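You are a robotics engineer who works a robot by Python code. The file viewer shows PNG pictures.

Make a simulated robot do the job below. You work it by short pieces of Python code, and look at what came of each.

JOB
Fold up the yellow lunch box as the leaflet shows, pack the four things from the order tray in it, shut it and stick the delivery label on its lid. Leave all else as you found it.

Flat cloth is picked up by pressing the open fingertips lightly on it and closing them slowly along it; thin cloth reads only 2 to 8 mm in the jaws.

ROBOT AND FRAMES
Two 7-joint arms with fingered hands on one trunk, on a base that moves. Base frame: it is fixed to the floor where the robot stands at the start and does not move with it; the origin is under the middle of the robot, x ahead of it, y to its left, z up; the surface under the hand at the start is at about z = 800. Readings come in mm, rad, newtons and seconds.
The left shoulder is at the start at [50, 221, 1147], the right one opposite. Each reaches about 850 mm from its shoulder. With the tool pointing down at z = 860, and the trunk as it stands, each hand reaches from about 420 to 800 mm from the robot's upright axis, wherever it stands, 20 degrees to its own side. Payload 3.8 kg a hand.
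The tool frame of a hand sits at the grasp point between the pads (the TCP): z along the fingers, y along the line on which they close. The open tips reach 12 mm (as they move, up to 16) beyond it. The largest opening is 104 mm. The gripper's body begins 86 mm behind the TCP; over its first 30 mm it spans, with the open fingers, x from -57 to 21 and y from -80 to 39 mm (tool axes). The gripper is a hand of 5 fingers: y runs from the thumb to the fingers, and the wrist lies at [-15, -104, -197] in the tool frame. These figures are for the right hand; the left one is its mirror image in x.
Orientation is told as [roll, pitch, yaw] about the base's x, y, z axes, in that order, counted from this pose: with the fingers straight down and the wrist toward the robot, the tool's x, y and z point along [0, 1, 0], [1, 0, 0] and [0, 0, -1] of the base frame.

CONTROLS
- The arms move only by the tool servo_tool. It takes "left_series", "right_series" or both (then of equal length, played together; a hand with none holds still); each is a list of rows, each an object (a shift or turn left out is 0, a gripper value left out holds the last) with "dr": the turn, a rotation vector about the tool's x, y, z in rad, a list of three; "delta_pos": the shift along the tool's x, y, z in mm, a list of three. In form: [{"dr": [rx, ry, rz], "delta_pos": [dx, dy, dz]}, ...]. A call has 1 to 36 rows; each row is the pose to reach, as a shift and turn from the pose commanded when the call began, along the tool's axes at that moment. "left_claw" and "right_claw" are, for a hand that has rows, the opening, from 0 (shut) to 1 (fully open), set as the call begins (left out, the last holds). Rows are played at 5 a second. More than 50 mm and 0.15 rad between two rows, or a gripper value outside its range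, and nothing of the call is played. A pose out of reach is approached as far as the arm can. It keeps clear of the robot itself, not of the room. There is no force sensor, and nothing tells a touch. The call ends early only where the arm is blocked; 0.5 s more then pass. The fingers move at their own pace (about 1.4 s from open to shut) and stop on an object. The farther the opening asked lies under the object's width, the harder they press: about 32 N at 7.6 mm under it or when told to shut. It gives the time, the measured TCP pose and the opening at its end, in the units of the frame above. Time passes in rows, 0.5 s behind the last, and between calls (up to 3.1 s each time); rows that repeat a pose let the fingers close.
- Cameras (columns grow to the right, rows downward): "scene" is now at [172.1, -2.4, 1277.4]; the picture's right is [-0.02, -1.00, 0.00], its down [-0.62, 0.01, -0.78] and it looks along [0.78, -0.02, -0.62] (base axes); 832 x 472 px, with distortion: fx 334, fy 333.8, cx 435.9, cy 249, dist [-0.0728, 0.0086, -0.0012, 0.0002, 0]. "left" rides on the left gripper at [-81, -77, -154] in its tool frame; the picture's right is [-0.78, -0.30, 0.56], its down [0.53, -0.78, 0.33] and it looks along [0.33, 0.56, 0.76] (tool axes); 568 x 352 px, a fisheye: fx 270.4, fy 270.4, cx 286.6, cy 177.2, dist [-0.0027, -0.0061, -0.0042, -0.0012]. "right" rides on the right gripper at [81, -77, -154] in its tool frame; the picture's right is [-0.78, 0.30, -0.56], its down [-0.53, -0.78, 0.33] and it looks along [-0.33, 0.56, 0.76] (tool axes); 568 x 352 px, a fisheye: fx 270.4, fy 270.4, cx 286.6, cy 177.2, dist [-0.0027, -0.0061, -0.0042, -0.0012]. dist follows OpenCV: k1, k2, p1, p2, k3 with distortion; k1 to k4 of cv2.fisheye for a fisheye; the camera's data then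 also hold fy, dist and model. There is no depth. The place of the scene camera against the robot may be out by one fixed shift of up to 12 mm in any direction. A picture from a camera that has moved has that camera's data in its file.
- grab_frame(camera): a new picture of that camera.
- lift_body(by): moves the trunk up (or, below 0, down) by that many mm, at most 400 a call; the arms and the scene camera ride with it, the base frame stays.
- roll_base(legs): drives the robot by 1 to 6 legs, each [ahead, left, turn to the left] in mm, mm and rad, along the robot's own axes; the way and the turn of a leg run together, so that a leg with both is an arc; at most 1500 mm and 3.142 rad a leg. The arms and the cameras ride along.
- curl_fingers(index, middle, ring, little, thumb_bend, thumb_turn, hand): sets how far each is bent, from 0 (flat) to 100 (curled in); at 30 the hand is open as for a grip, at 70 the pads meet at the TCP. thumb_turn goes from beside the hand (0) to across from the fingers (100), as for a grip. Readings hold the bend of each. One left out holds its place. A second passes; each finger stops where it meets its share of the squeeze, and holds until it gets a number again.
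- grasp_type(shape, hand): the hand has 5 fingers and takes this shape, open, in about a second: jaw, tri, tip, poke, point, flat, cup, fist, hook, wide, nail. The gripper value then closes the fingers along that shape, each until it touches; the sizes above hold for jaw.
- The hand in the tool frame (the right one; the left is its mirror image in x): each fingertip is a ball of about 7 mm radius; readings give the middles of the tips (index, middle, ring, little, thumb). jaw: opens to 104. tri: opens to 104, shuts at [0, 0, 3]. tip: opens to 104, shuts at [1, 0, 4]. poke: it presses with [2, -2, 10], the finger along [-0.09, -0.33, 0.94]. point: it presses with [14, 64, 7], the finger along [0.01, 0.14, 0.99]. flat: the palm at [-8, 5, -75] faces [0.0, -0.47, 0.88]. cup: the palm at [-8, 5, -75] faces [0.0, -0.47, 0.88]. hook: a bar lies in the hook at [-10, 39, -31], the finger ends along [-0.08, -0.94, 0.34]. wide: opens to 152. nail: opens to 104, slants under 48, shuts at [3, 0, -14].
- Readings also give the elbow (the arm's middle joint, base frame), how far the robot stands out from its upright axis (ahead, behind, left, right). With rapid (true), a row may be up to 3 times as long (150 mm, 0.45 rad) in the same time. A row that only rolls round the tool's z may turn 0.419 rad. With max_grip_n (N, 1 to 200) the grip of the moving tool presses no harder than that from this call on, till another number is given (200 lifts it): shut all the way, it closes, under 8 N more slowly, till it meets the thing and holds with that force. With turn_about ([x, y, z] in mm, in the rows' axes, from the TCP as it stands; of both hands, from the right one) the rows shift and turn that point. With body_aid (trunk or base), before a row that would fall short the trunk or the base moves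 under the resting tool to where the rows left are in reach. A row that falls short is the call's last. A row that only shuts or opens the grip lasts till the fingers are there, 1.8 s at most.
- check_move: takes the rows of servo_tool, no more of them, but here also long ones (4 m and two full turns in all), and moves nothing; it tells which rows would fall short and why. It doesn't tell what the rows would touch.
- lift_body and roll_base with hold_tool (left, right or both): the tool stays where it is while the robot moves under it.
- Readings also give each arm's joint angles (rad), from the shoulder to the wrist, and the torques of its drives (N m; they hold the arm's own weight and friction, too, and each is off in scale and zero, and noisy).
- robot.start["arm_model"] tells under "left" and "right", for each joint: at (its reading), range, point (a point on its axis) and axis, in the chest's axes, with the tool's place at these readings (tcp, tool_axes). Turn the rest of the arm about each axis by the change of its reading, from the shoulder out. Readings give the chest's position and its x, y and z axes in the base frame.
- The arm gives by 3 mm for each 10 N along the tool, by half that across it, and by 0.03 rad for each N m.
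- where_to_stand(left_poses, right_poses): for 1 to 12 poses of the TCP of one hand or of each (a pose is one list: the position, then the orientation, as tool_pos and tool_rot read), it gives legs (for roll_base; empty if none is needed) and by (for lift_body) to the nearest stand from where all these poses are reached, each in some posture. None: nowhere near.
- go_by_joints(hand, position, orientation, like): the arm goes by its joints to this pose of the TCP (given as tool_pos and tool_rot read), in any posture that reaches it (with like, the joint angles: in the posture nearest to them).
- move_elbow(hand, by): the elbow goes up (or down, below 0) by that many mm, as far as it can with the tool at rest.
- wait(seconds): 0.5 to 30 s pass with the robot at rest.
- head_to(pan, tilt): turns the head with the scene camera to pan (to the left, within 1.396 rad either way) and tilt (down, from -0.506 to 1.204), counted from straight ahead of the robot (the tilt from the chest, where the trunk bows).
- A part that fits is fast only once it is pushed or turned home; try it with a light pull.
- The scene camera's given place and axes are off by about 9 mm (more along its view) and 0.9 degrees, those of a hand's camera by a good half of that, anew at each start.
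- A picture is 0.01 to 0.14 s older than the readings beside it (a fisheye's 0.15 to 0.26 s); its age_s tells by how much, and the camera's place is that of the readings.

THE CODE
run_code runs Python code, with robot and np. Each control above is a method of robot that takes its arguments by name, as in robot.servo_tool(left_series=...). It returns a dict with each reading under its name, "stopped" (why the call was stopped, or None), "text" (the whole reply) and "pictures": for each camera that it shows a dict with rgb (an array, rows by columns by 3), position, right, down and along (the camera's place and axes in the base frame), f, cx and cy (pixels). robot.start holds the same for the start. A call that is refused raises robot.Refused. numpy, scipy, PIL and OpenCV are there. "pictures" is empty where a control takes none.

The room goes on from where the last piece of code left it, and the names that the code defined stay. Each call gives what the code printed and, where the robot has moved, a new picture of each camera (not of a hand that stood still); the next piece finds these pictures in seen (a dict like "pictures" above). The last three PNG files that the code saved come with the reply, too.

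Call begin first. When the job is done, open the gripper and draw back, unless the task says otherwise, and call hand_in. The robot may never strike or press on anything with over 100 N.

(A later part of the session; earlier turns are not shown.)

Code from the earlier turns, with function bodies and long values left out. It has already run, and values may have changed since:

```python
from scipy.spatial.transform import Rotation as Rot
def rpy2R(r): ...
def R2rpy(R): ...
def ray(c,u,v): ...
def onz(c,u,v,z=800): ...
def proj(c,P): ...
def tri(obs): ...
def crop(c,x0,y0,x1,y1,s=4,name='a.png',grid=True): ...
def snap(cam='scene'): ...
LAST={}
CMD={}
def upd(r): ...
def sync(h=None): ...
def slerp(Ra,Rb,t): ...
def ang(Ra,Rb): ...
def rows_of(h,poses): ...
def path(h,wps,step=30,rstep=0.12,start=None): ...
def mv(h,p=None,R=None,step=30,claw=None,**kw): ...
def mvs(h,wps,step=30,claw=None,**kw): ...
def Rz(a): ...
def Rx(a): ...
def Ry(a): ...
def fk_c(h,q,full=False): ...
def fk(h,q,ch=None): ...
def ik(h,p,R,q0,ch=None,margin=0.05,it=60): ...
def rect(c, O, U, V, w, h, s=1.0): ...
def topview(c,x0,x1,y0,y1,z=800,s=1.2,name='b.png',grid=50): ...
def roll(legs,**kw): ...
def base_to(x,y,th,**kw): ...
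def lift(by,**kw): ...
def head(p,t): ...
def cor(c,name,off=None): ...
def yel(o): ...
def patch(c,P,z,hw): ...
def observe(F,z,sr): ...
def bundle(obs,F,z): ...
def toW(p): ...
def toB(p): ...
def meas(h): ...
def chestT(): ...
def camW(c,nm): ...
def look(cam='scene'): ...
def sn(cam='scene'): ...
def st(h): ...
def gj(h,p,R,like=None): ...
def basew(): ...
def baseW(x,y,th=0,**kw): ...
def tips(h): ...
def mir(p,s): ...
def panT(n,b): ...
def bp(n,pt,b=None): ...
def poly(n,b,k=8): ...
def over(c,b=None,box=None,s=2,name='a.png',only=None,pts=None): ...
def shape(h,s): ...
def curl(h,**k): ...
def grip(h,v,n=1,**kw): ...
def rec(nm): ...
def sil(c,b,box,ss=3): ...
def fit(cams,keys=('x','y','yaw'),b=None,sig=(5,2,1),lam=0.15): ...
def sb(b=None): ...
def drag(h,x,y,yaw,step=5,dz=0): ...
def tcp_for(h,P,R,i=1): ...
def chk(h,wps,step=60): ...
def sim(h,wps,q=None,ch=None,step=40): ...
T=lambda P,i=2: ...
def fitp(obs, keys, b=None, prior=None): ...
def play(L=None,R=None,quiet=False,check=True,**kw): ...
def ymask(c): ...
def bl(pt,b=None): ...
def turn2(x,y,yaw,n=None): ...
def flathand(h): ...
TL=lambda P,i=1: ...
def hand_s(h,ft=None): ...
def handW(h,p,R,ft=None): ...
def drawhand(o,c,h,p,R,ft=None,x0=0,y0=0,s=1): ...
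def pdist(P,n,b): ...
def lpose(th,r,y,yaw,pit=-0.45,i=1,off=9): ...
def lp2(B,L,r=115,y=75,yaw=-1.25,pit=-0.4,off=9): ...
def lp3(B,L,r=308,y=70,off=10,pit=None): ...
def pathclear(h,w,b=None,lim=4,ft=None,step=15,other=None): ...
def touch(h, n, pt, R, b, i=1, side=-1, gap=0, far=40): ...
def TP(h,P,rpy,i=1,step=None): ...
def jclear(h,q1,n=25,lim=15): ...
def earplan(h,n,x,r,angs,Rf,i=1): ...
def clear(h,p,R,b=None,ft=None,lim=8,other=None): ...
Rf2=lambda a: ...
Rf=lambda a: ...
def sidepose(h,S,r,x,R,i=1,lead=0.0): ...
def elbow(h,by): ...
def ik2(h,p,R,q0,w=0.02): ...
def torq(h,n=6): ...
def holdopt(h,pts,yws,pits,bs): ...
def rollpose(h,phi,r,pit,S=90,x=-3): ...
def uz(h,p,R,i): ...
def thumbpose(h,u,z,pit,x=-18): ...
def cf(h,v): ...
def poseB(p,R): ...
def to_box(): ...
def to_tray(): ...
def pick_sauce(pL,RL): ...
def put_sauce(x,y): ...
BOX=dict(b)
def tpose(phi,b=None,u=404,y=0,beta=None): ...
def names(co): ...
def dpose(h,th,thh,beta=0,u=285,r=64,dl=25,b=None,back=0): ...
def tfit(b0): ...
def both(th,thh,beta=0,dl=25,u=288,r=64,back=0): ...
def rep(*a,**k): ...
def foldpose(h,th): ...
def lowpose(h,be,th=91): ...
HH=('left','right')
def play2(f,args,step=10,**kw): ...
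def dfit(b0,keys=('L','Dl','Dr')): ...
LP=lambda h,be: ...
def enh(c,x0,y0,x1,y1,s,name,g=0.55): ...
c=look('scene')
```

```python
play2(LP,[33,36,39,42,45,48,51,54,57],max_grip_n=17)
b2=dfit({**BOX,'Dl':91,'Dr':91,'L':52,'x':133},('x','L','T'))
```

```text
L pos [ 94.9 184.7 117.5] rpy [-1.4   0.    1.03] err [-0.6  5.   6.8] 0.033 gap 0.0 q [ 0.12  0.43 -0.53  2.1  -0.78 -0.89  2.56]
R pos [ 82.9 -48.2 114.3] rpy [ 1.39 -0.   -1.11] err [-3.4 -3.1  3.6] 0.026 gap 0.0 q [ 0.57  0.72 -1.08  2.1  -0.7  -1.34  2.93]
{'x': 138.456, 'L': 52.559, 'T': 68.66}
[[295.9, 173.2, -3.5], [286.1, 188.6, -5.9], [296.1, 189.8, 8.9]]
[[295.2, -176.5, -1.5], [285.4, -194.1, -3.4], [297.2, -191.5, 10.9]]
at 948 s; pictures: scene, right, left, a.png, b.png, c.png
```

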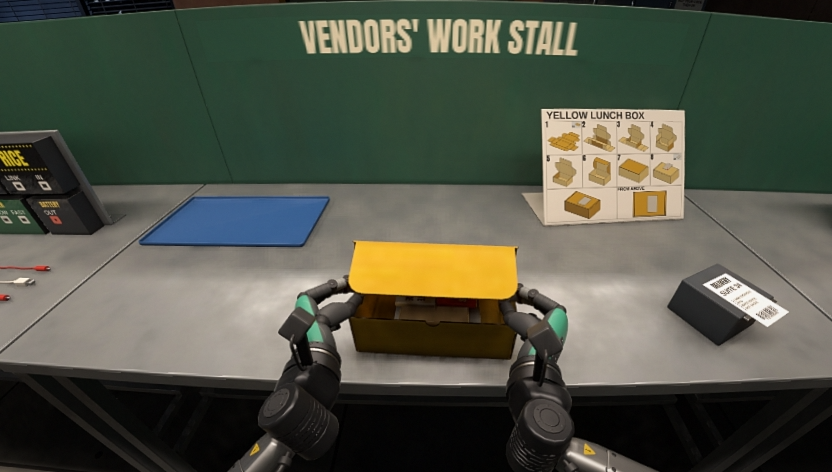

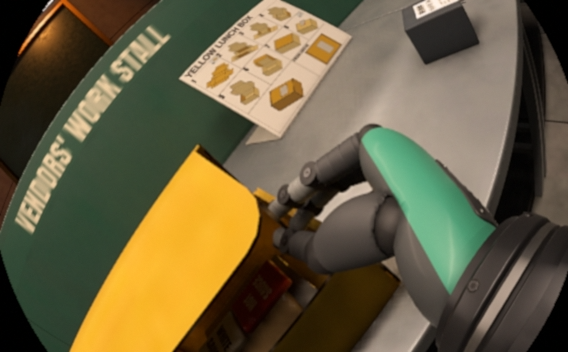

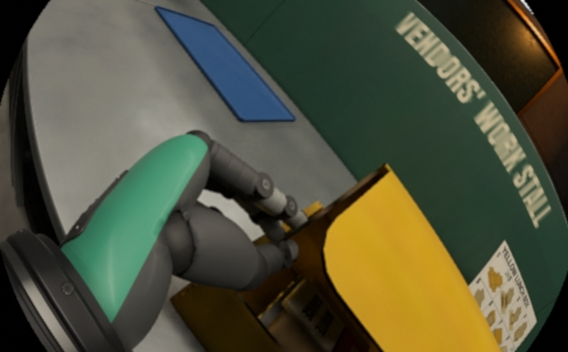

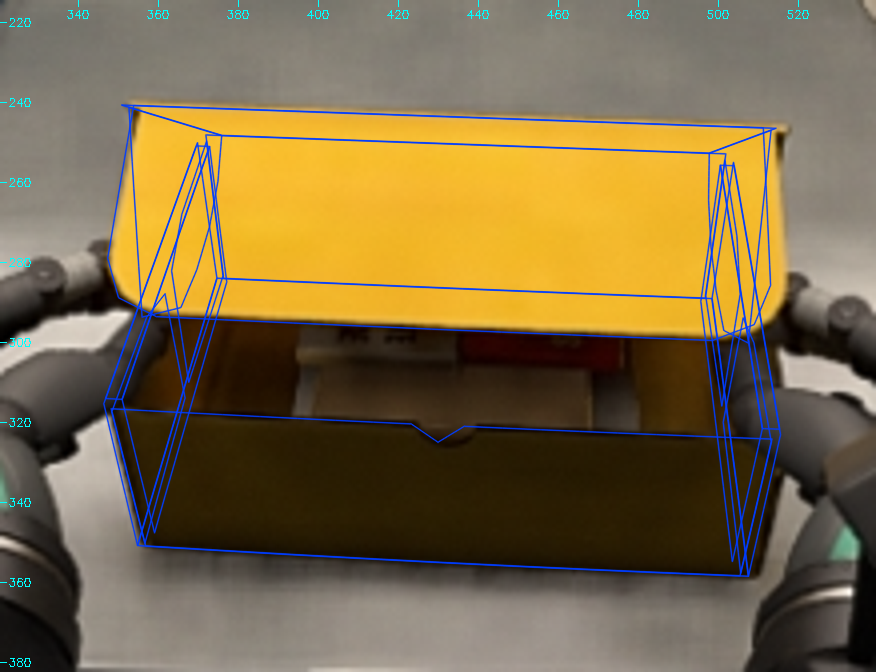

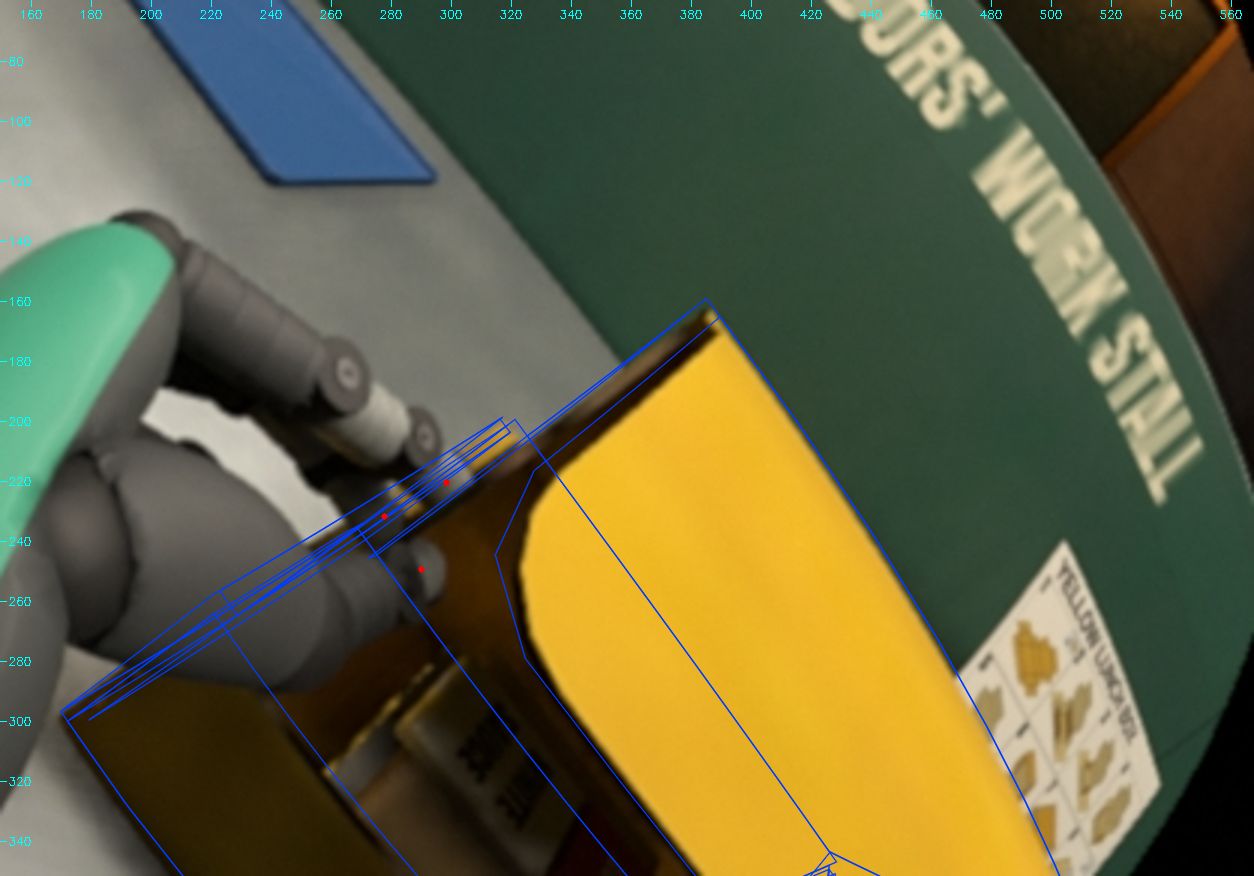

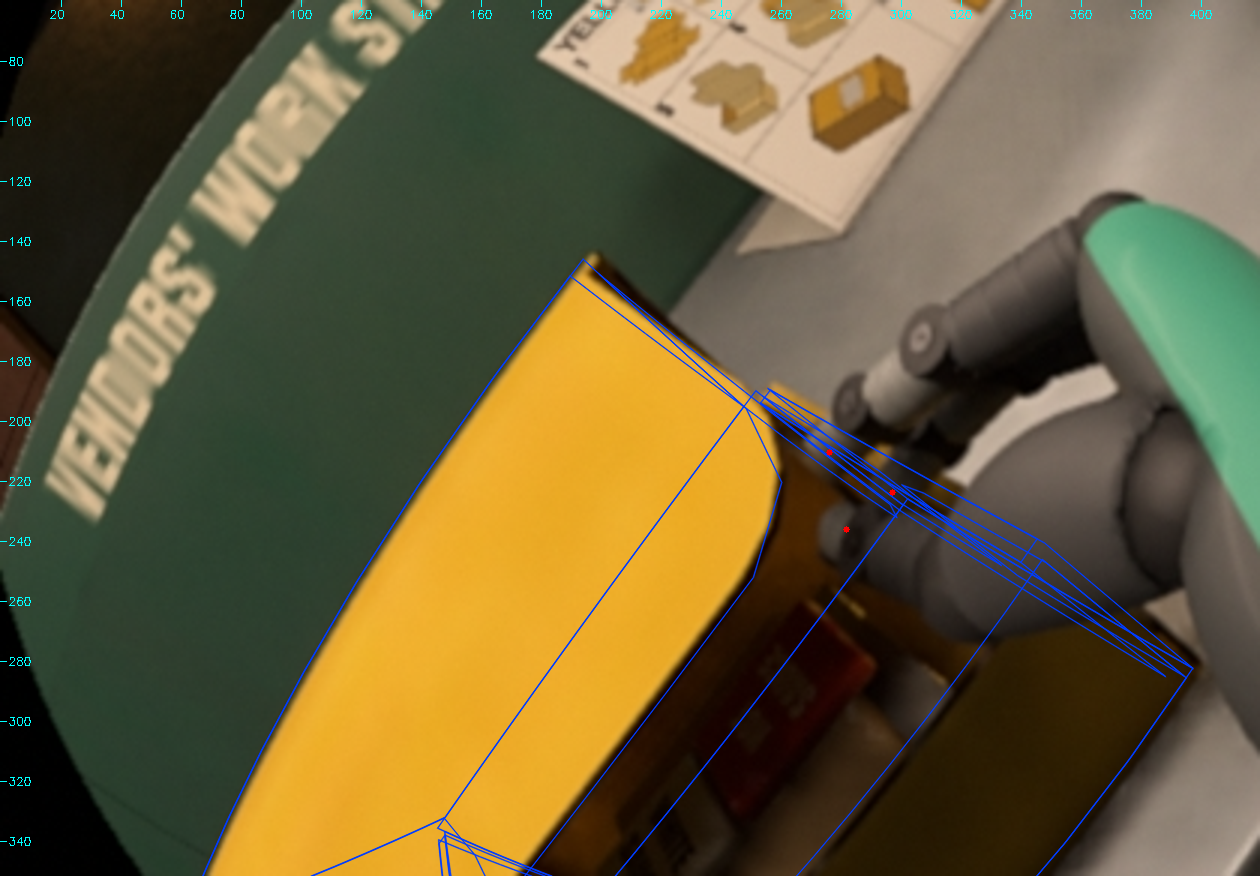

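```python
play(L=[CMD['left']]*2,R=[CMD['right']]*2,left_claw=0.27,right_claw=0.27)
W2={}
for h in HH:
    s=1 if h=='left' else -1
    p,R=CMD[h];_,Ra,_=dpose(h,0,50,dl=20);_,Rb,_=dpose(h,0,30,dl=25)
    W2[h]=[(p+[-30,s*6,8],R,10),(p+[-60,s*40,25],Ra),(p+[-50,s*110,60],Rb)]
    print(sim(h,W2[h]),chk(h,W2[h]))
play(L=path('left',W2['left'],20),R=path('right',W2['right'],20))
b2=dfit({**BOX,'Dl':87,'Dr':87,'L':35,'x':135},('x','y','yaw','L','T'))
```

```text
L pos [ 94.5 180.4 110.2] rpy [-1.37  0.    1.  ] err [-1.   0.7 -0.5] 0.007 gap 29.9 q [ 0.13  0.44 -0.54  2.1  -0.74 -0.88  2.53]
R pos [ 81.3 -43.7 113.6] rpy [ 1.37 -0.   -1.09] err [-5.   1.3  2.9] 0.009 gap 27.3 q [ 0.57  0.72 -1.08  2.11 -0.67 -1.32  2.91]
(np.float64(0.0), np.float64(0.11), array([-0.2 ,  0.95,  0.21,  2.27,  0.88, -0.57,  1.42]), array([-434.,  527.,  184.])) every row is in reach [7 rows]
(np.float64(0.0), np.float64(0.08), array([-0.2 ,  0.81,  0.19,  2.35,  0.68, -0.68,  1.5 ]), array([-446., -373.,  153.])) every row is in reach [7 rows]
L pos [ 46.5 291.  170.1] rpy [-1.14  0.01  0.48] err [ 1.   1.3 -0.6] 0.008 gap 29.9 q [-0.63  1.42  0.44  2.26  0.35 -0.28  2.29]
R pos [  35.7 -153.9  173. ] rpy [ 1.13  0.   -0.57] err [-0.6  1.1  2.3] 0.004 gap 27.1 q [ 0.53  1.65 -0.79  2.36 -0.13 -0.45  2.92]
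{'x': 141.34, 'y': 62.553, 'yaw': -0.027, 'L': 35.217, 'T': 64.667}
[[337.4, 219.6, -107.9], [325.0, 230.7, -112.6], [352.3, 256.1, -88.0]]
[[338.2, -216.9, -101.6], [326.1, -227.6, -107.0], [354.0, -253.1, -81.2]]
at 953 s; pictures: scene, right, left, a.png, b.png, c.png
```

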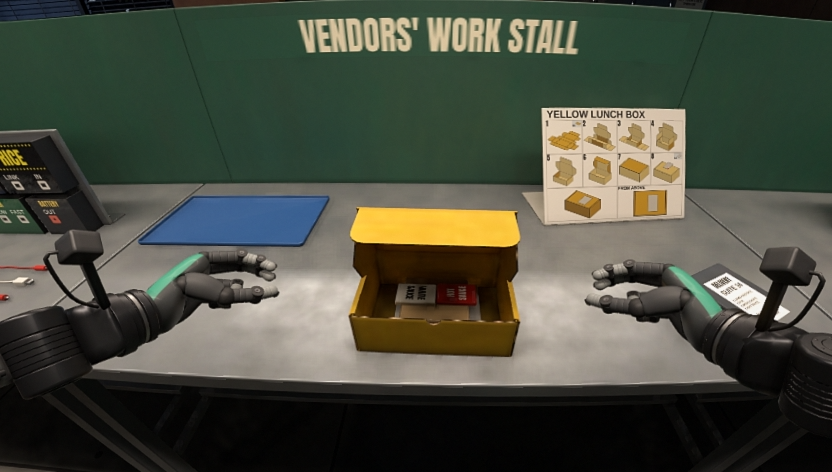

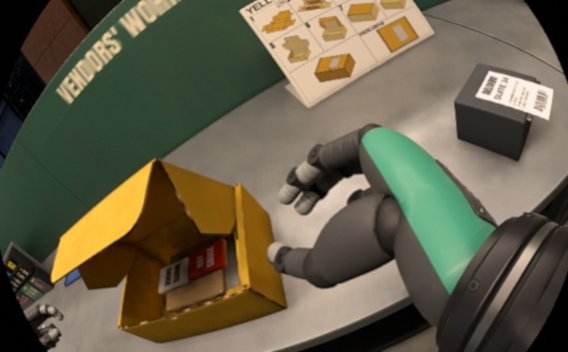

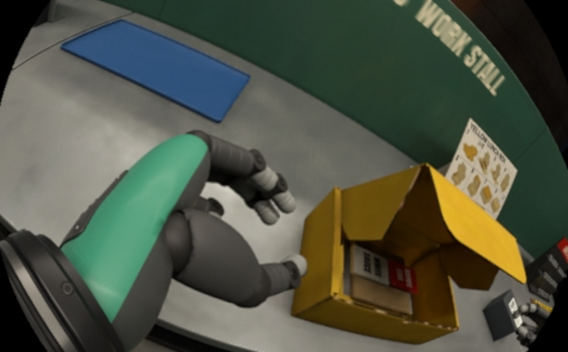

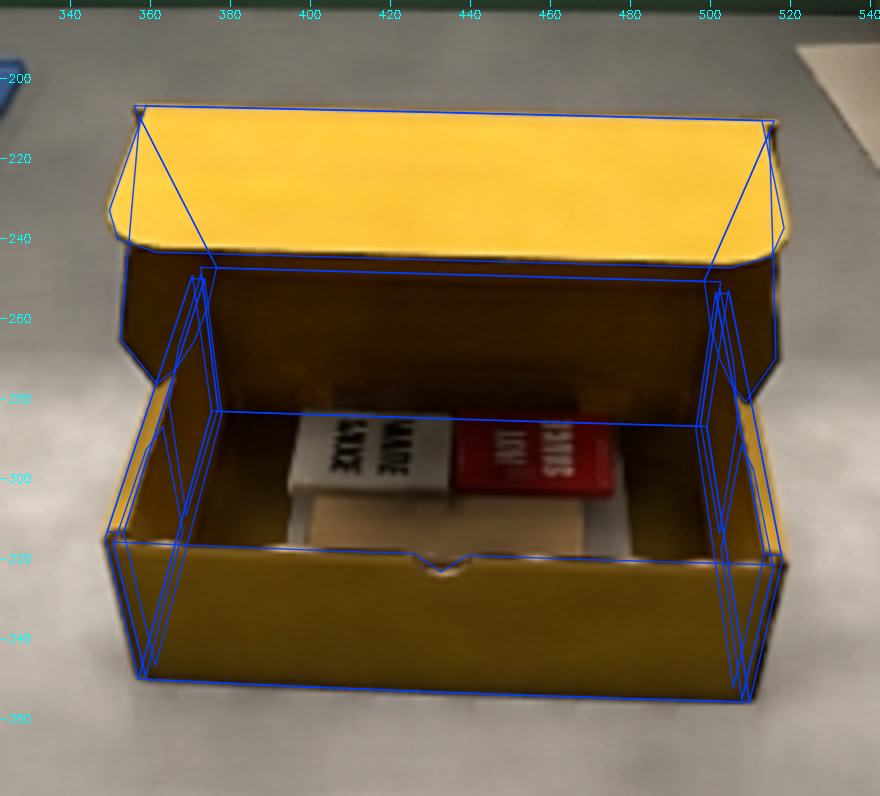

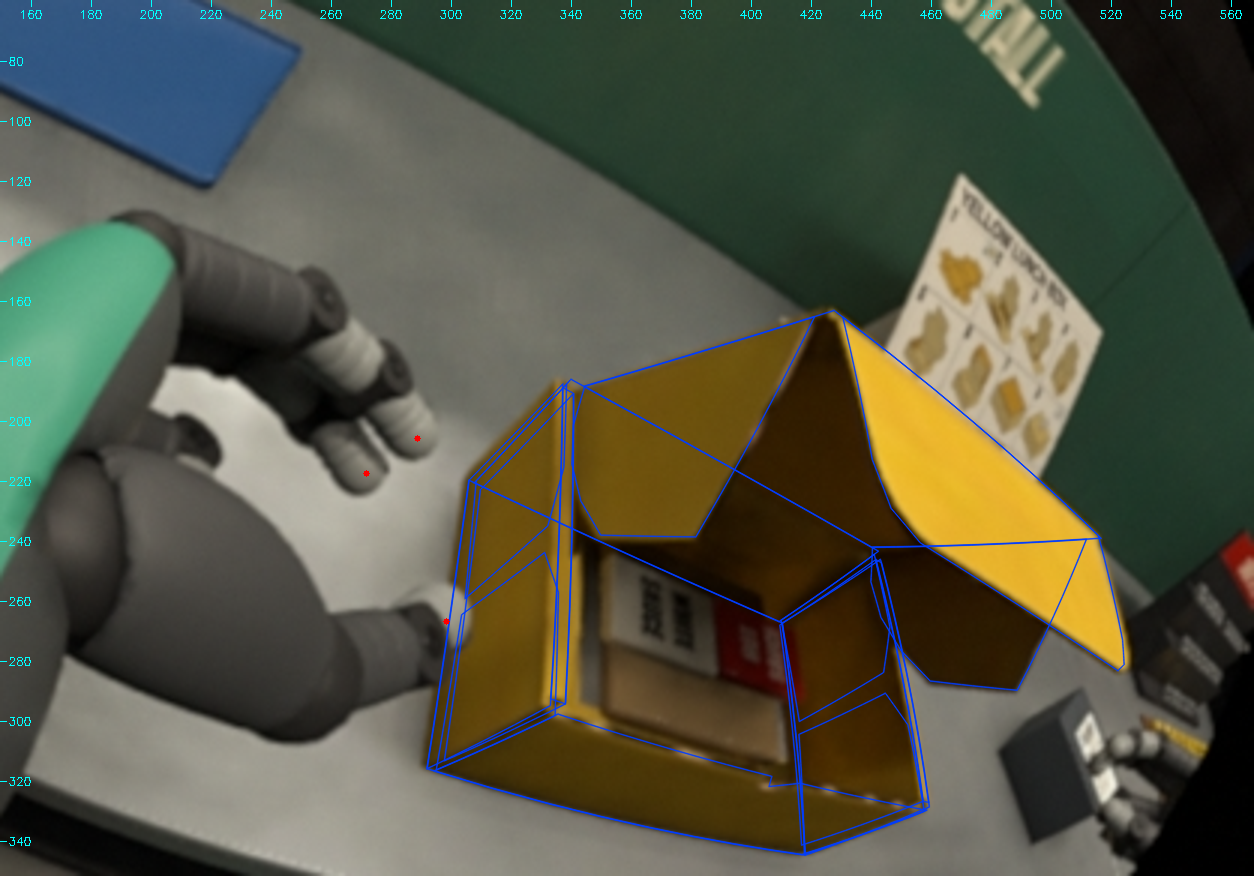

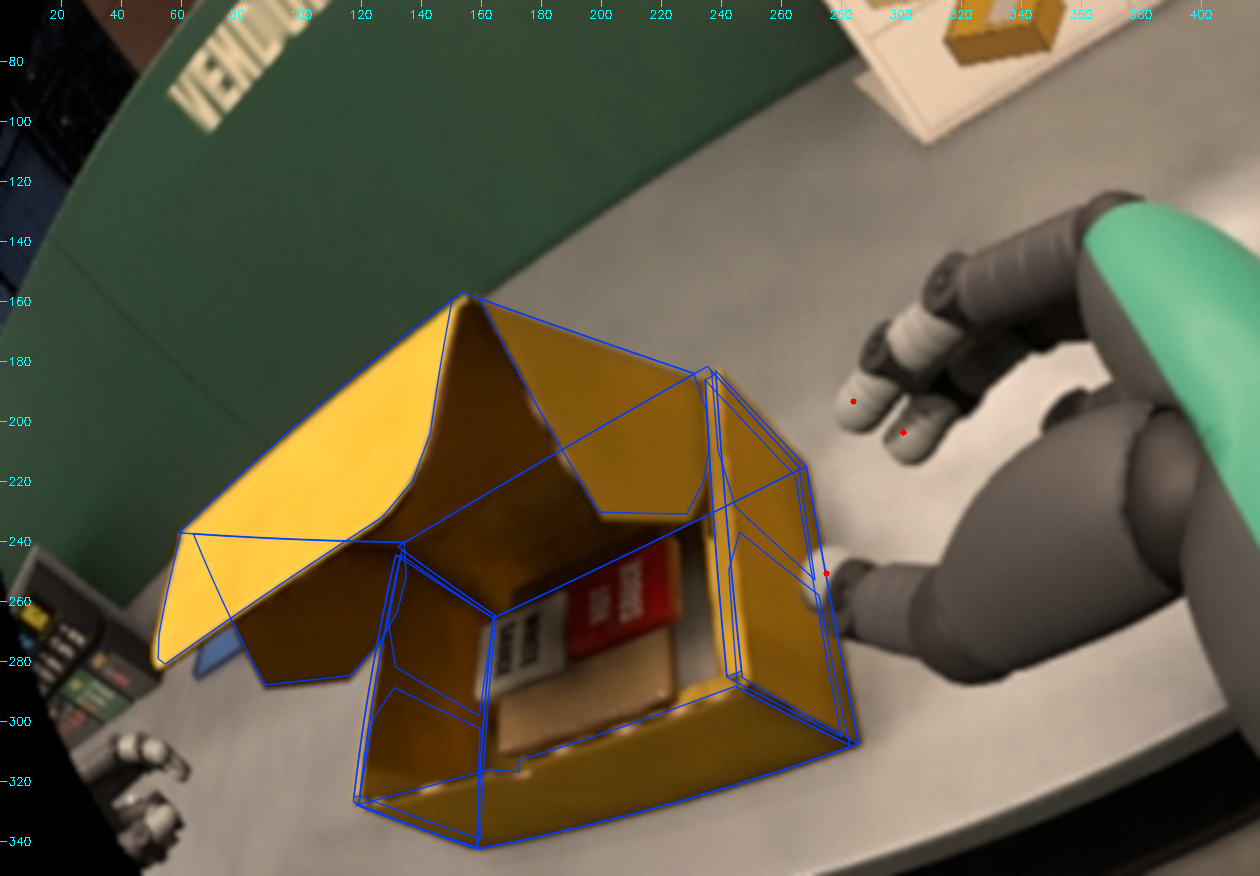

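```python
BOX.update(b2);BOX['F']=88.5
shape('left','poke');shape('right','poke')
print(LAST['left_fingertips'],LAST['right_fingertips'])
def bs(L,T): return {**BOX,'L':L,'T':T}
def lidpose(L,u=290,y=0,pen=0,yaw=-1.35,tilt=0.25):
    b=bs(L,65);P=bp('L',(u,y,-(8-pen)),b)
    R=Rz(BOX['yaw'])@rpy2R([0,-tilt,yaw])
    return P-R@np.array(LAST['left_fingertips'][0]),R
def tuckpose(L,T,d=47,y=0,pen=0,pitch=-0.85,yaw=0.15):
    b=bs(L,T);P=bp('T',(341.3+d,y,-(8-pen)),b)
    R=Rz(BOX['yaw'])@rpy2R([0,pitch,yaw])
    return P-R@np.array(LAST['right_fingertips'][0]),R
for L,T in((35,65),(45,65),(56,65),(56,85),(56,107),(64,107),(72,105),(80,98),(92,90)):
    pl,Rl=lidpose(L);pr,Rr=tuckpose(L,T);b=bs(L,T)
    print(L,T,pl.round(),clear('left',pl,Rl,b,lim=12,other=('right',pr,Rr)),pr.round(),clear('right',pr,Rr,b,lim=12),'tip',bp('T',(420,0),b).round(),'wall',bp('F',(-173.2,20),b).round())
```

```text
[[-2.7, -0.1, 3.0], [8.8, -4.4, -46.2], [25.1, -7.4, -54.8], [39.0, -7.6, -63.0], [-6.1, -3.0, -40.5]] [[1.8, 2.5, 4.0], [-9.3, -3.9, -43.8], [-24.7, -7.3, -48.4], [-37.5, -9.6, -57.3], [11.7, 1.4, -38.3]]
35 65 [178.  63. 196.] {'L:I': 5, 'L:Itip': -1, 'L:T': -1, 'T:T': 1} [ 89.  61. 235.] {'T:I': 11, 'T:Itip': -1} tip [ 63.  65. 222.] wall [55. 85. 90.]
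45 65 [161.  63. 185.] {'L:I': 6, 'L:Itip': -1, 'L:T': 7, 'T:T': 10} [ 66.  62. 209.] {'T:I': 10, 'T:Itip': -1} tip [ 43.  65. 191.] wall [55. 85. 90.]
56 65 [145.  64. 170.] {'L:I': 8, 'L:Itip': -1} [ 47.  63. 177.] {'T:I': 10, 'T:Itip': -1} tip [ 27.  66. 154.] wall [55. 85. 90.]
56 85 [145.  64. 170.] {'L:I': 8, 'L:Itip': -1} [ 55.  62. 162.] {'T:I': 8, 'T:Itip': -1} tip [ 44.  65. 132.] wall [55. 85. 90.]
56 107 [145.  64. 170.] {'L:I': 8, 'L:Itip': -1} [ 69.  62. 150.] {'T:I': 4, 'T:Itip': -1} tip [ 70.  64. 117.] wall [55. 85. 90.]
64 107 [135.  64. 157.] {'L:I': 8, 'L:Itip': -1} [ 62.  62. 128.] {'T:I': 3, 'T:Itip': -1} tip [68. 65. 95.] wall [55. 85. 90.]
72 105 [128.  64. 143.] {'L:I': 9, 'L:Itip': -1} [ 58.  62. 105.] {'F:Itip': 12, 'T:I': 2, 'T:Itip': -1} tip [67. 65. 72.] wall [55. 85. 90.]
80 98 [122.  64. 128.] {'L:I': 9, 'L:Itip': -1} [52. 62. 83.] {'F:I': 2, 'F:Itip': -5, 'T:I': 1, 'T:Itip': -1} tip [62. 65. 50.] wall [55. 85. 90.]
92 90 [118.  64. 104.] {'L:I': 9, 'L:Itip': -1} [51. 62. 48.] {'F:I': -7, 'F:Itip': -7, 'F:M': 2, 'F:R': 5, 'L:M': 12, 'T:I': 1, 'T:Itip': -1, 'T:M': 10} tip [63. 65. 15.] wall [55. 85. 90.]
at 956 s; pictures: scene, right, left
```

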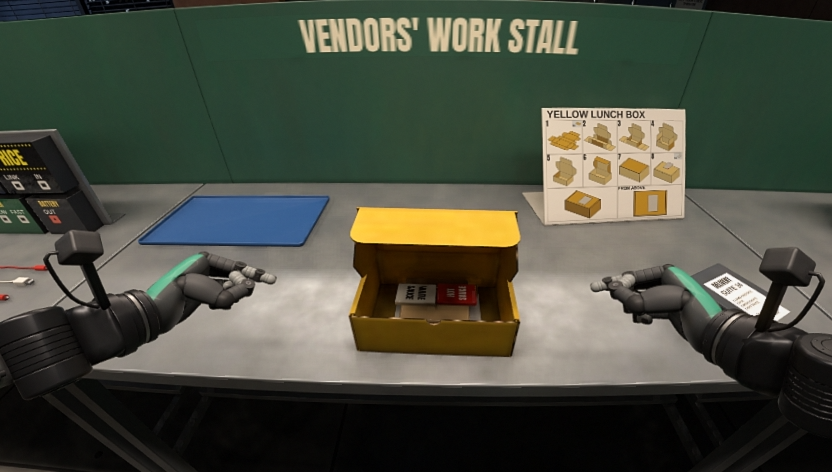

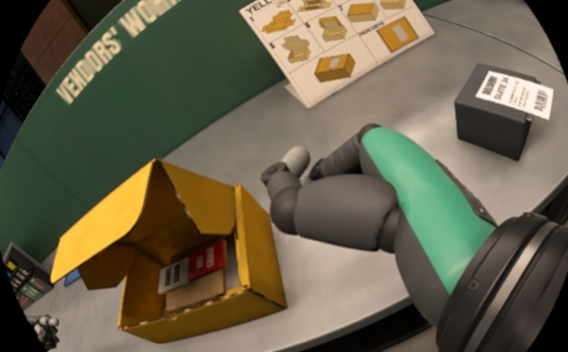

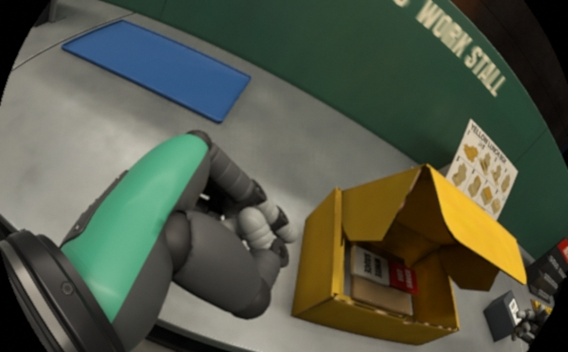

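```python
def Ry_(a): return Rot.from_rotvec([0,a,0]).as_matrix()
def lidpose(L,u=292,y=0,pen=0,yaw=-1.5,tilt=0.5,lean=0.15):
    b=bs(L,65);P=bp('L',(u,y,-(8-pen)),b)
    R=Rz(BOX['yaw'])@Ry_(lean)@rpy2R([0,-tilt,yaw])
    return P-R@np.array(LAST['left_fingertips'][0]),R
for yaw in(-1.2,-1.5):
  for tilt in(0.3,0.6):
    for lean in(0,0.25):
        pl,Rl=lidpose(35,yaw=yaw,tilt=tilt,lean=lean)
        q,e,a_,el=ik2('left',pl,Rl,[1.1,0.5,-0.4,1.2,1.2,-1.2,0.3])
        print(yaw,tilt,lean,clear('left',pl,Rl,bs(35,65),lim=14),q.round(2),e,a_,el)
for pitch in(-1.1,-1.3):
  for L,T in((56,65),(72,105)):
    pr,Rr=tuckpose(L,T,pitch=pitch,yaw=0.25)
    q,e,a_,el=ik2('right',pr,Rr,[0.4,0.4,-0.6,2.0,-0.6,-0.9,1.2])
    print(pitch,L,T,clear('right',pr,Rr,bs(L,T),lim=14),q.round(2),e,a_,el)
```

```text
-1.2 0.3 0 {'L:I': 6, 'L:Itip': -1, 'L:T': -9, 'L:Ttip': 13, 'T:T': -8} [ 1.21  0.25 -0.59  1.19  1.32 -1.3  -0.69] 0.2 0.001 [-143.  338.  231.]
-1.2 0.3 0.25 {'L:I': 7, 'L:Itip': -1, 'L:T': 3, 'T:T': 4} [ 1.35  0.13 -0.55  0.86  1.35 -1.46 -0.67] 0.3 0.001 [-125.  305.  266.]
-1.2 0.6 0 {'L:I': 5, 'L:Itip': -1, 'L:T': -13, 'L:Ttip': 6, 'L:wrist': 12, 'T:T': -15, 'T:Ttip': 13, 'T:wrist': 13} [ 1.01  0.26 -0.41  1.28  1.46 -1.15 -0.87] 0.2 0.001 [-171.  345.  184.]
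-1.2 0.6 0.25 {'L:I': 7, 'L:Itip': -1, 'L:T': -14, 'T:T': -10} [ 1.12  0.21 -0.42  1.1   1.46 -1.28 -0.71] 0.2 0.001 [-152.  331.  209.]
-1.5 0.3 0 {'L:I': 4, 'L:Itip': -1, 'L:T': 4, 'T:T': 7} [ 1.35  0.11 -0.5   0.81  1.41 -1.51 -1.1 ] 0.5 0.001 [-124.  299.  269.]
-1.5 0.3 0.25 {'L:I': 6, 'L:Itip': -1, 'L:T': 13} [ 1.59 -0.05 -0.39  0.25  1.34 -1.61 -1.17] 7.3 0.018 [-114.  258.  339.]
-1.5 0.6 0 {'L:I': 5, 'L:Itip': -1, 'L:T': -7, 'L:Ttip': 12, 'T:T': 2} [ 1.22  0.11 -0.33  0.84  1.55 -1.47 -1.22] 0.5 0.001 [-137.  306.  233.]
-1.5 0.6 0.25 {'L:I': 7, 'L:Itip': -1, 'L:T': 0, 'T:T': 11} [ 1.38  0.04 -0.28  0.49  1.51 -1.56 -1.16] 1.3 0.003 [-121.  285.  280.]
-1.1 56 65 {'T:I': 10, 'T:Itip': -1} [ 0.3   0.43 -0.83  2.19 -1.01 -0.78  1.22] 0.1 0.0 [-346. -262.   79.]
-1.1 72 105 {'F:Itip': 12, 'T:I': 4, 'T:Itip': -1} [ 0.3   0.47 -0.91  2.   -1.26 -0.76  1.55] 0.2 0.001 [-347. -270.   82.]
-1.3 56 65 {'T:I': 10, 'T:Itip': -1} [ 0.38  0.51 -0.97  2.08 -1.42 -0.84  1.66] 0.2 0.001 [-330. -282.   92.]
-1.3 72 105 {'F:Itip': 12, 'T:I': 6, 'T:Itip': -1} [ 0.45  0.53 -1.12  1.86 -1.57 -0.95  1.93] 0.2 0.001 [-315. -284.   98.]
at 956 s; pictures: none, as the robot has not moved
```

```python
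baseW(-425,66,0)
LK=dict(u=298,y=25,yaw=-1.4,tilt=0.22,lean=0.17)
for L in(35,45,56,72,92):
    pl,Rl=lidpose(L,**LK);q,e,a_,el=ik2('left',pl,Rl,[1.1,0.5,-0.4,1.2,1.2,-1.2,-0.6])
    print(L,clear('left',pl,Rl,bs(L,65),lim=14),q.round(2),e,a_,el)
pl,Rl=lidpose(35,**LK);pl0=pl+[20,120,70]
ql,e,a_,el=ik2('left',pl0,Rl,[1.1,0.5,-0.4,1.2,1.2,-1.2,-0.6]);print(ql.round(2),e,a_,el,jclear('left',ql))
TK=dict(y=15,pitch=-1.2,yaw=0.25)
pr,Rr=tuckpose(56,65,**TK);pr0=pr+[-60,-60,30]
qr,e,a_,el=ik2('right',pr0,Rr,[0.4,0.4,-0.6,2.0,-0.6,-0.9,1.2]);print(pr0,qr.round(2),e,a_,el,jclear('right',qr))
print(st('left'));print(st('right'))
```

```text
[] None [-10.3, 232.9, 0.144]
base [-428.754   65.148   -0.   ]
35 {'L:I': 6, 'L:Itip': -1, 'L:T': 10, 'T:T': 11} [ 1.32  0.17 -0.52  0.96  1.39 -1.61 -0.81] 0.2 0.001 [-99. 322. 259.]
45 {'L:I': 7, 'L:Itip': -1} [ 1.24  0.21 -0.54  1.1   1.41 -1.6  -0.76] 0.1 0.0 [-109.  336.  238.]
56 {'L:I': 8, 'L:Itip': -1} [ 1.16  0.26 -0.55  1.22  1.42 -1.57 -0.72] 0.0 0.0 [-120.  348.  219.]
72 {'L:I': 9, 'L:Itip': -1} [ 1.07  0.3  -0.56  1.33  1.42 -1.53 -0.71] 0.0 0.0 [-136.  360.  197.]
92 {'L:I': 9, 'L:Itip': -1} [ 0.98  0.33 -0.58  1.36  1.41 -1.48 -0.75] 0.0 0.0 [-152.  367.  177.]
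[ 1.54  0.27 -0.43  0.68  1.4  -1.82 -0.98] 0.4 0.001 [-92. 353. 326.] ({}, array([147., 158., 130.,  88.,  58.,  62., 105., 177., 263.]))
[-10.126  16.451 207.594] [ 0.11  0.72 -0.87  2.46 -1.32 -0.88  1.47] 10.4 0.02 [-366. -329.  112.] ({}, array([151., 140., 132., 126., 121., 118., 120., 125., 131.]))
L pos [ 75.2 297.7 167.8] rpy [-1.14  0.01  0.49] err [0. 0. 0.] 0.000 gap 0.0 q [-0.63  1.42  0.44  2.26  0.35 -0.28  2.29]
R pos [  64.8 -147.8  171.4] rpy [ 1.13  0.   -0.56] err [0. 0. 0.] 0.000 gap 0.1 q [ 0.53  1.65 -0.79  2.36 -0.13 -0.45  2.92]
at 958 s; pictures: scene, right, left
```

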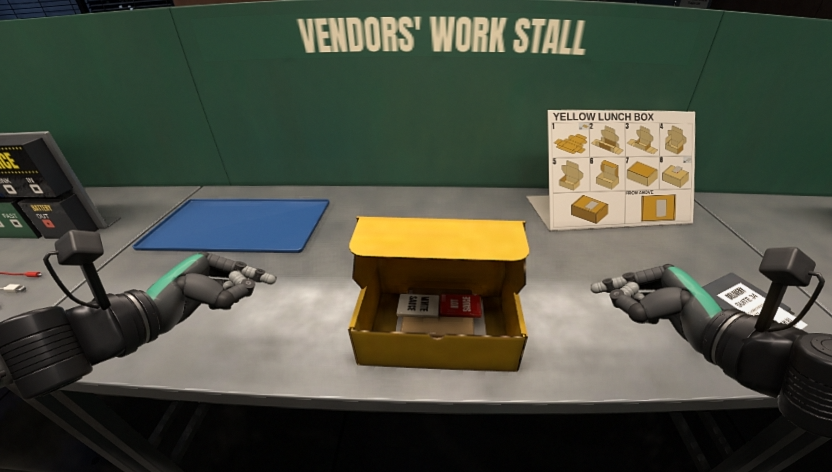

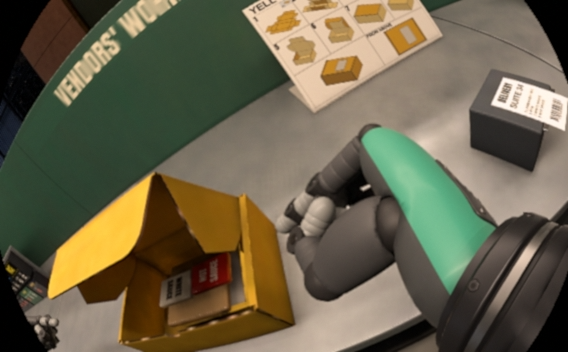

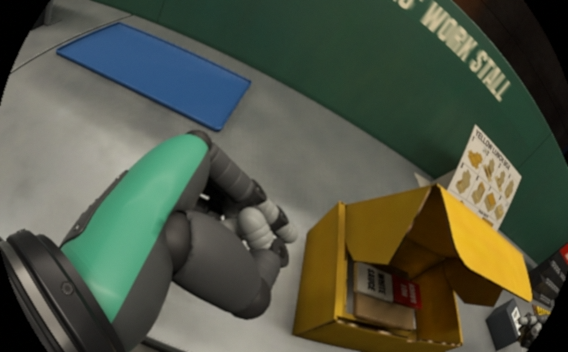

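```python
pr0=pr+[-42,0,0]
qr,e,a_,el=ik2('right',pr0,Rr,[0.4,0.4,-0.6,2.0,-0.6,-0.9,1.2]);print(pr0,qr.round(2),e,a_,el,jclear('right',qr))
for L in(35,42,49,56): print(clear('right',pr0,Rr,bs(L,65),lim=25))
wl=[(pl0+[0,60,0],slerp(CMD['left'][1],Rl,0.6)),(pl0,Rl)]
print(chk('left',wl),pathclear('left',wl,lim=20))
wr=[(pr0+[0,-90,0],slerp(CMD['right'][1],Rr,0.6)),(pr0,Rr)]
print(chk('right',wr),pathclear('right',wr,lim=20))
```

```text
[  7.874  76.451 177.594] [ 0.21  0.53 -1.01  2.3  -1.34 -0.9   1.41] 0.2 0.001 [-342. -279.   85.] ({}, array([151., 136., 123., 112., 102.,  97.,  98., 104., 112.]))
{}
{}
{'T:I': 25, 'T:Itip': 19}
{'T:Itip': 20}
every row is in reach [7 rows] {}
right hand would fall short: row 2, 3, 4, 5 (row 2: joint 4 at its end (1 is at the shoulder); short by 39.0 mm and 0.227 rad; another posture of the arm reaches the last pose; with body_aid the robot looks for a place from which the rows are in reach) [5 rows] {}
at 958 s; pictures: scene
```

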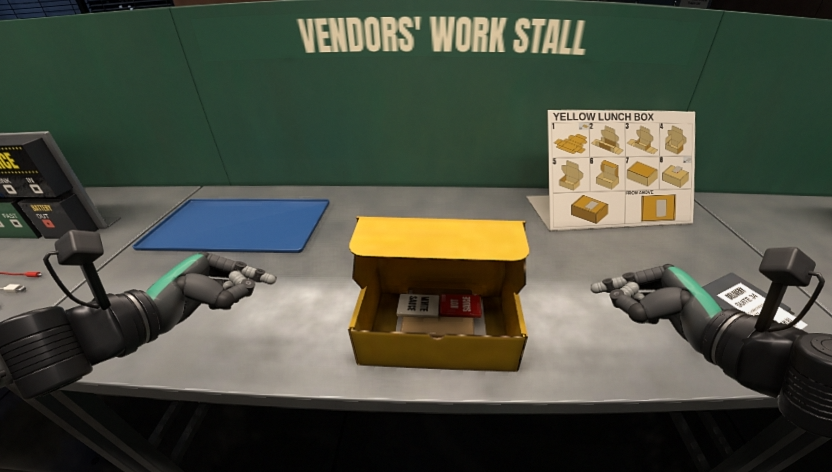

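```python
mvs('left',wl,step=30)
gj('right',pr0,Rr,qr)
wl=[(pl+[14,0,50],Rl),(pl+[8,0,6],Rl)]
print(pathclear('left',wl,lim=15),chk('left',wl+[lidpose(L,**LK) for L in range(35,95,6)]))
print(chk('right',[tuckpose(56,T,**TK) for T in range(65,108,7)]+[tuckpose(L,107,**TK) for L in (60,66,72)]))
def lfit(b0,keys=('x','y','yaw','L','T'),cams=('scene','left','right')):
    C={n:look(n) for n in('scene','left','right')}
    b2=fit([C[n] for n in cams],keys,b0);print({k:round(b2[k],3) for k in keys})
    over(C['scene'],b2,s=4,name='a.png',only=['L','T','F']);over(C['left'],b2,box=(150,0,568,352),s=2,name='b.png',only=['L','T','F']);over(C['right'],b2,box=(0,0,420,352),s=2,name='c.png',only=['L','T','F'])
    return b2
b2=lfit(BOX)
```

```text
L pos [192.1 206.2 272.5] rpy [-0.17 -0.19 -1.39] err [-2.3 -1.4 -0.3] 0.004 gap 0.0 q [ 1.6   0.35 -0.7   0.68  1.66 -1.74 -0.97]
R pos [  7.3  75.9 176.2] rpy [-0.   -1.2   0.22] err [-0.6 -0.5 -1.4] 0.003 gap 0.1 q [ 1.03  0.67 -1.72  2.3  -1.06 -1.48  1.65]
{'L:Itip': 9} every row is in reach [14 rows]
every row is in reach [10 rows]
{'x': 139.591, 'y': 60.678, 'yaw': -0.027, 'L': 35.361, 'T': 64.467}
at 965 s; pictures: scene, right, left, a.png, b.png, c.png
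```

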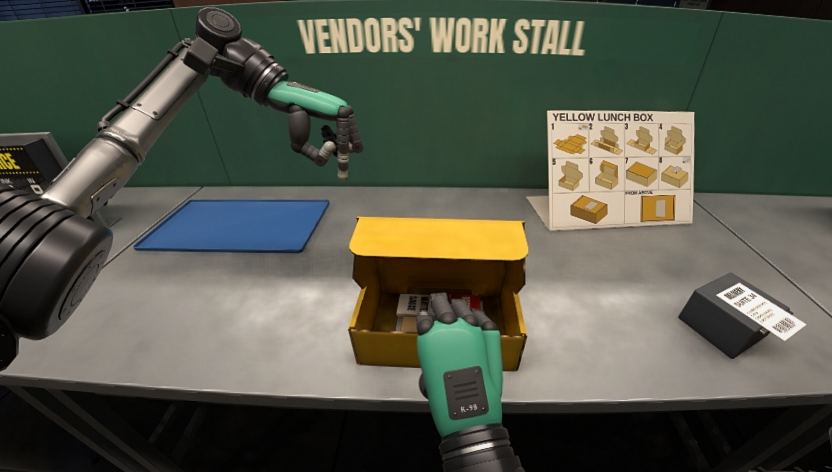

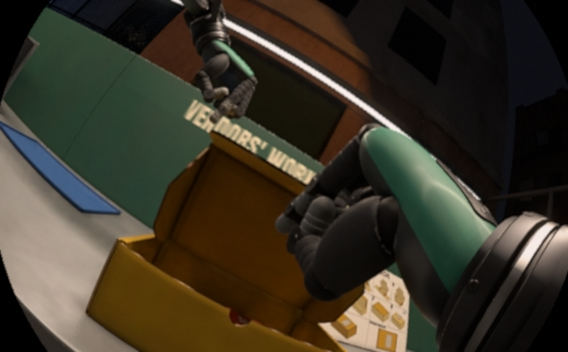

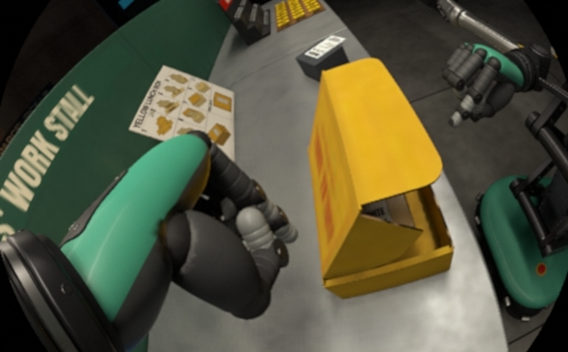

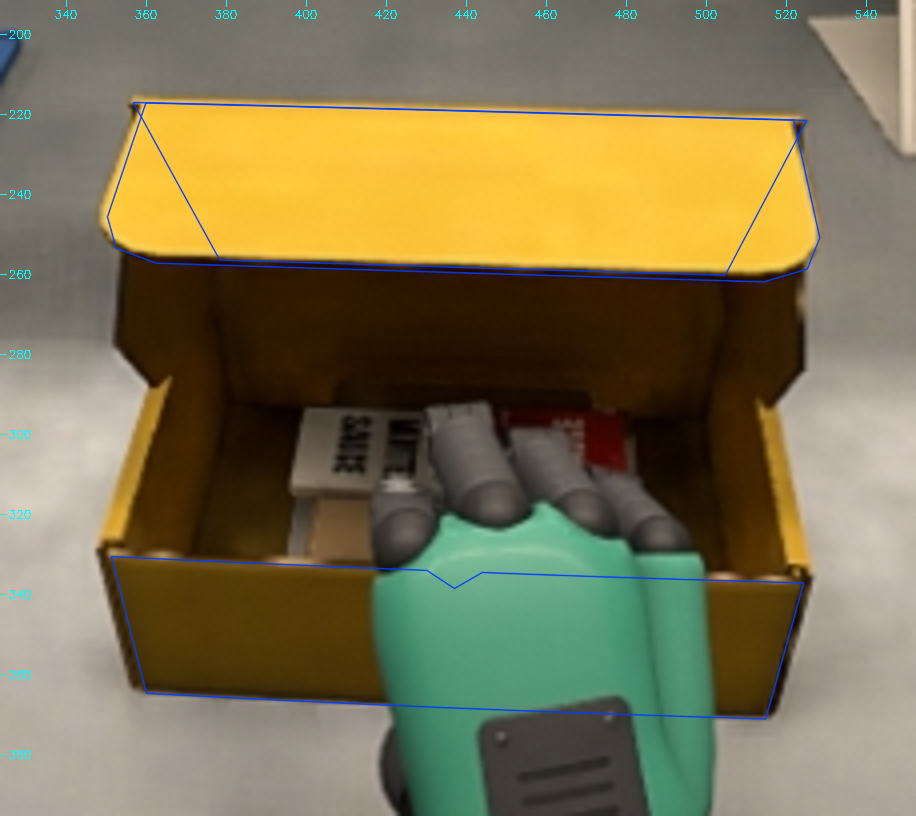

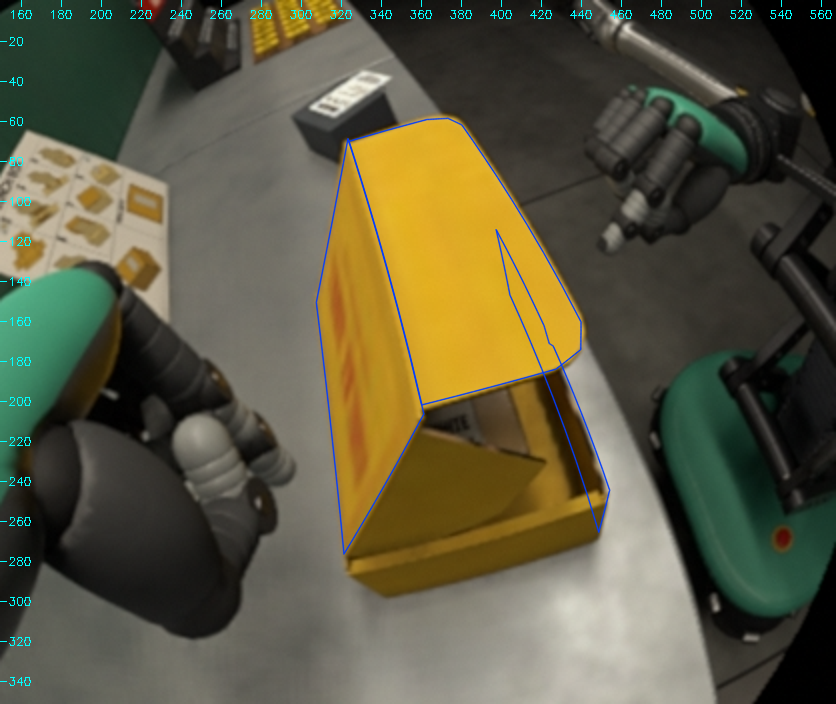

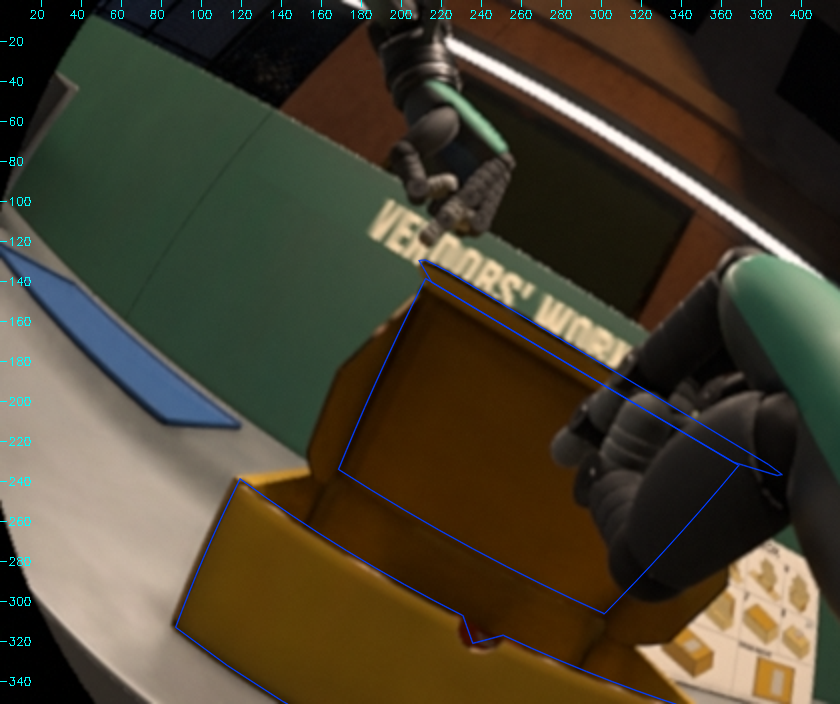

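```python
BOX.update(x=140.5,y=61.8,yaw=-0.027)
mvs('left',wl+[lidpose(L,pen=2,**LK)+(7,) for L in range(35,57,3)],step=25)
b2=lfit({**BOX,'L':56},('x','L','T'))
```

```text
L pos [134.9  87.1 174.3] rpy [-0.17 -0.19 -1.39] err [-2.8 -0.8  1.5] 0.005 gap 0.0 q [ 1.25  0.38 -0.78  1.24  1.62 -1.44 -0.7 ]
{'x': 136.323, 'L': 54.602, 'T': 59.898}
at 969 s; pictures: scene, left, a.png, b.png, c.png
```

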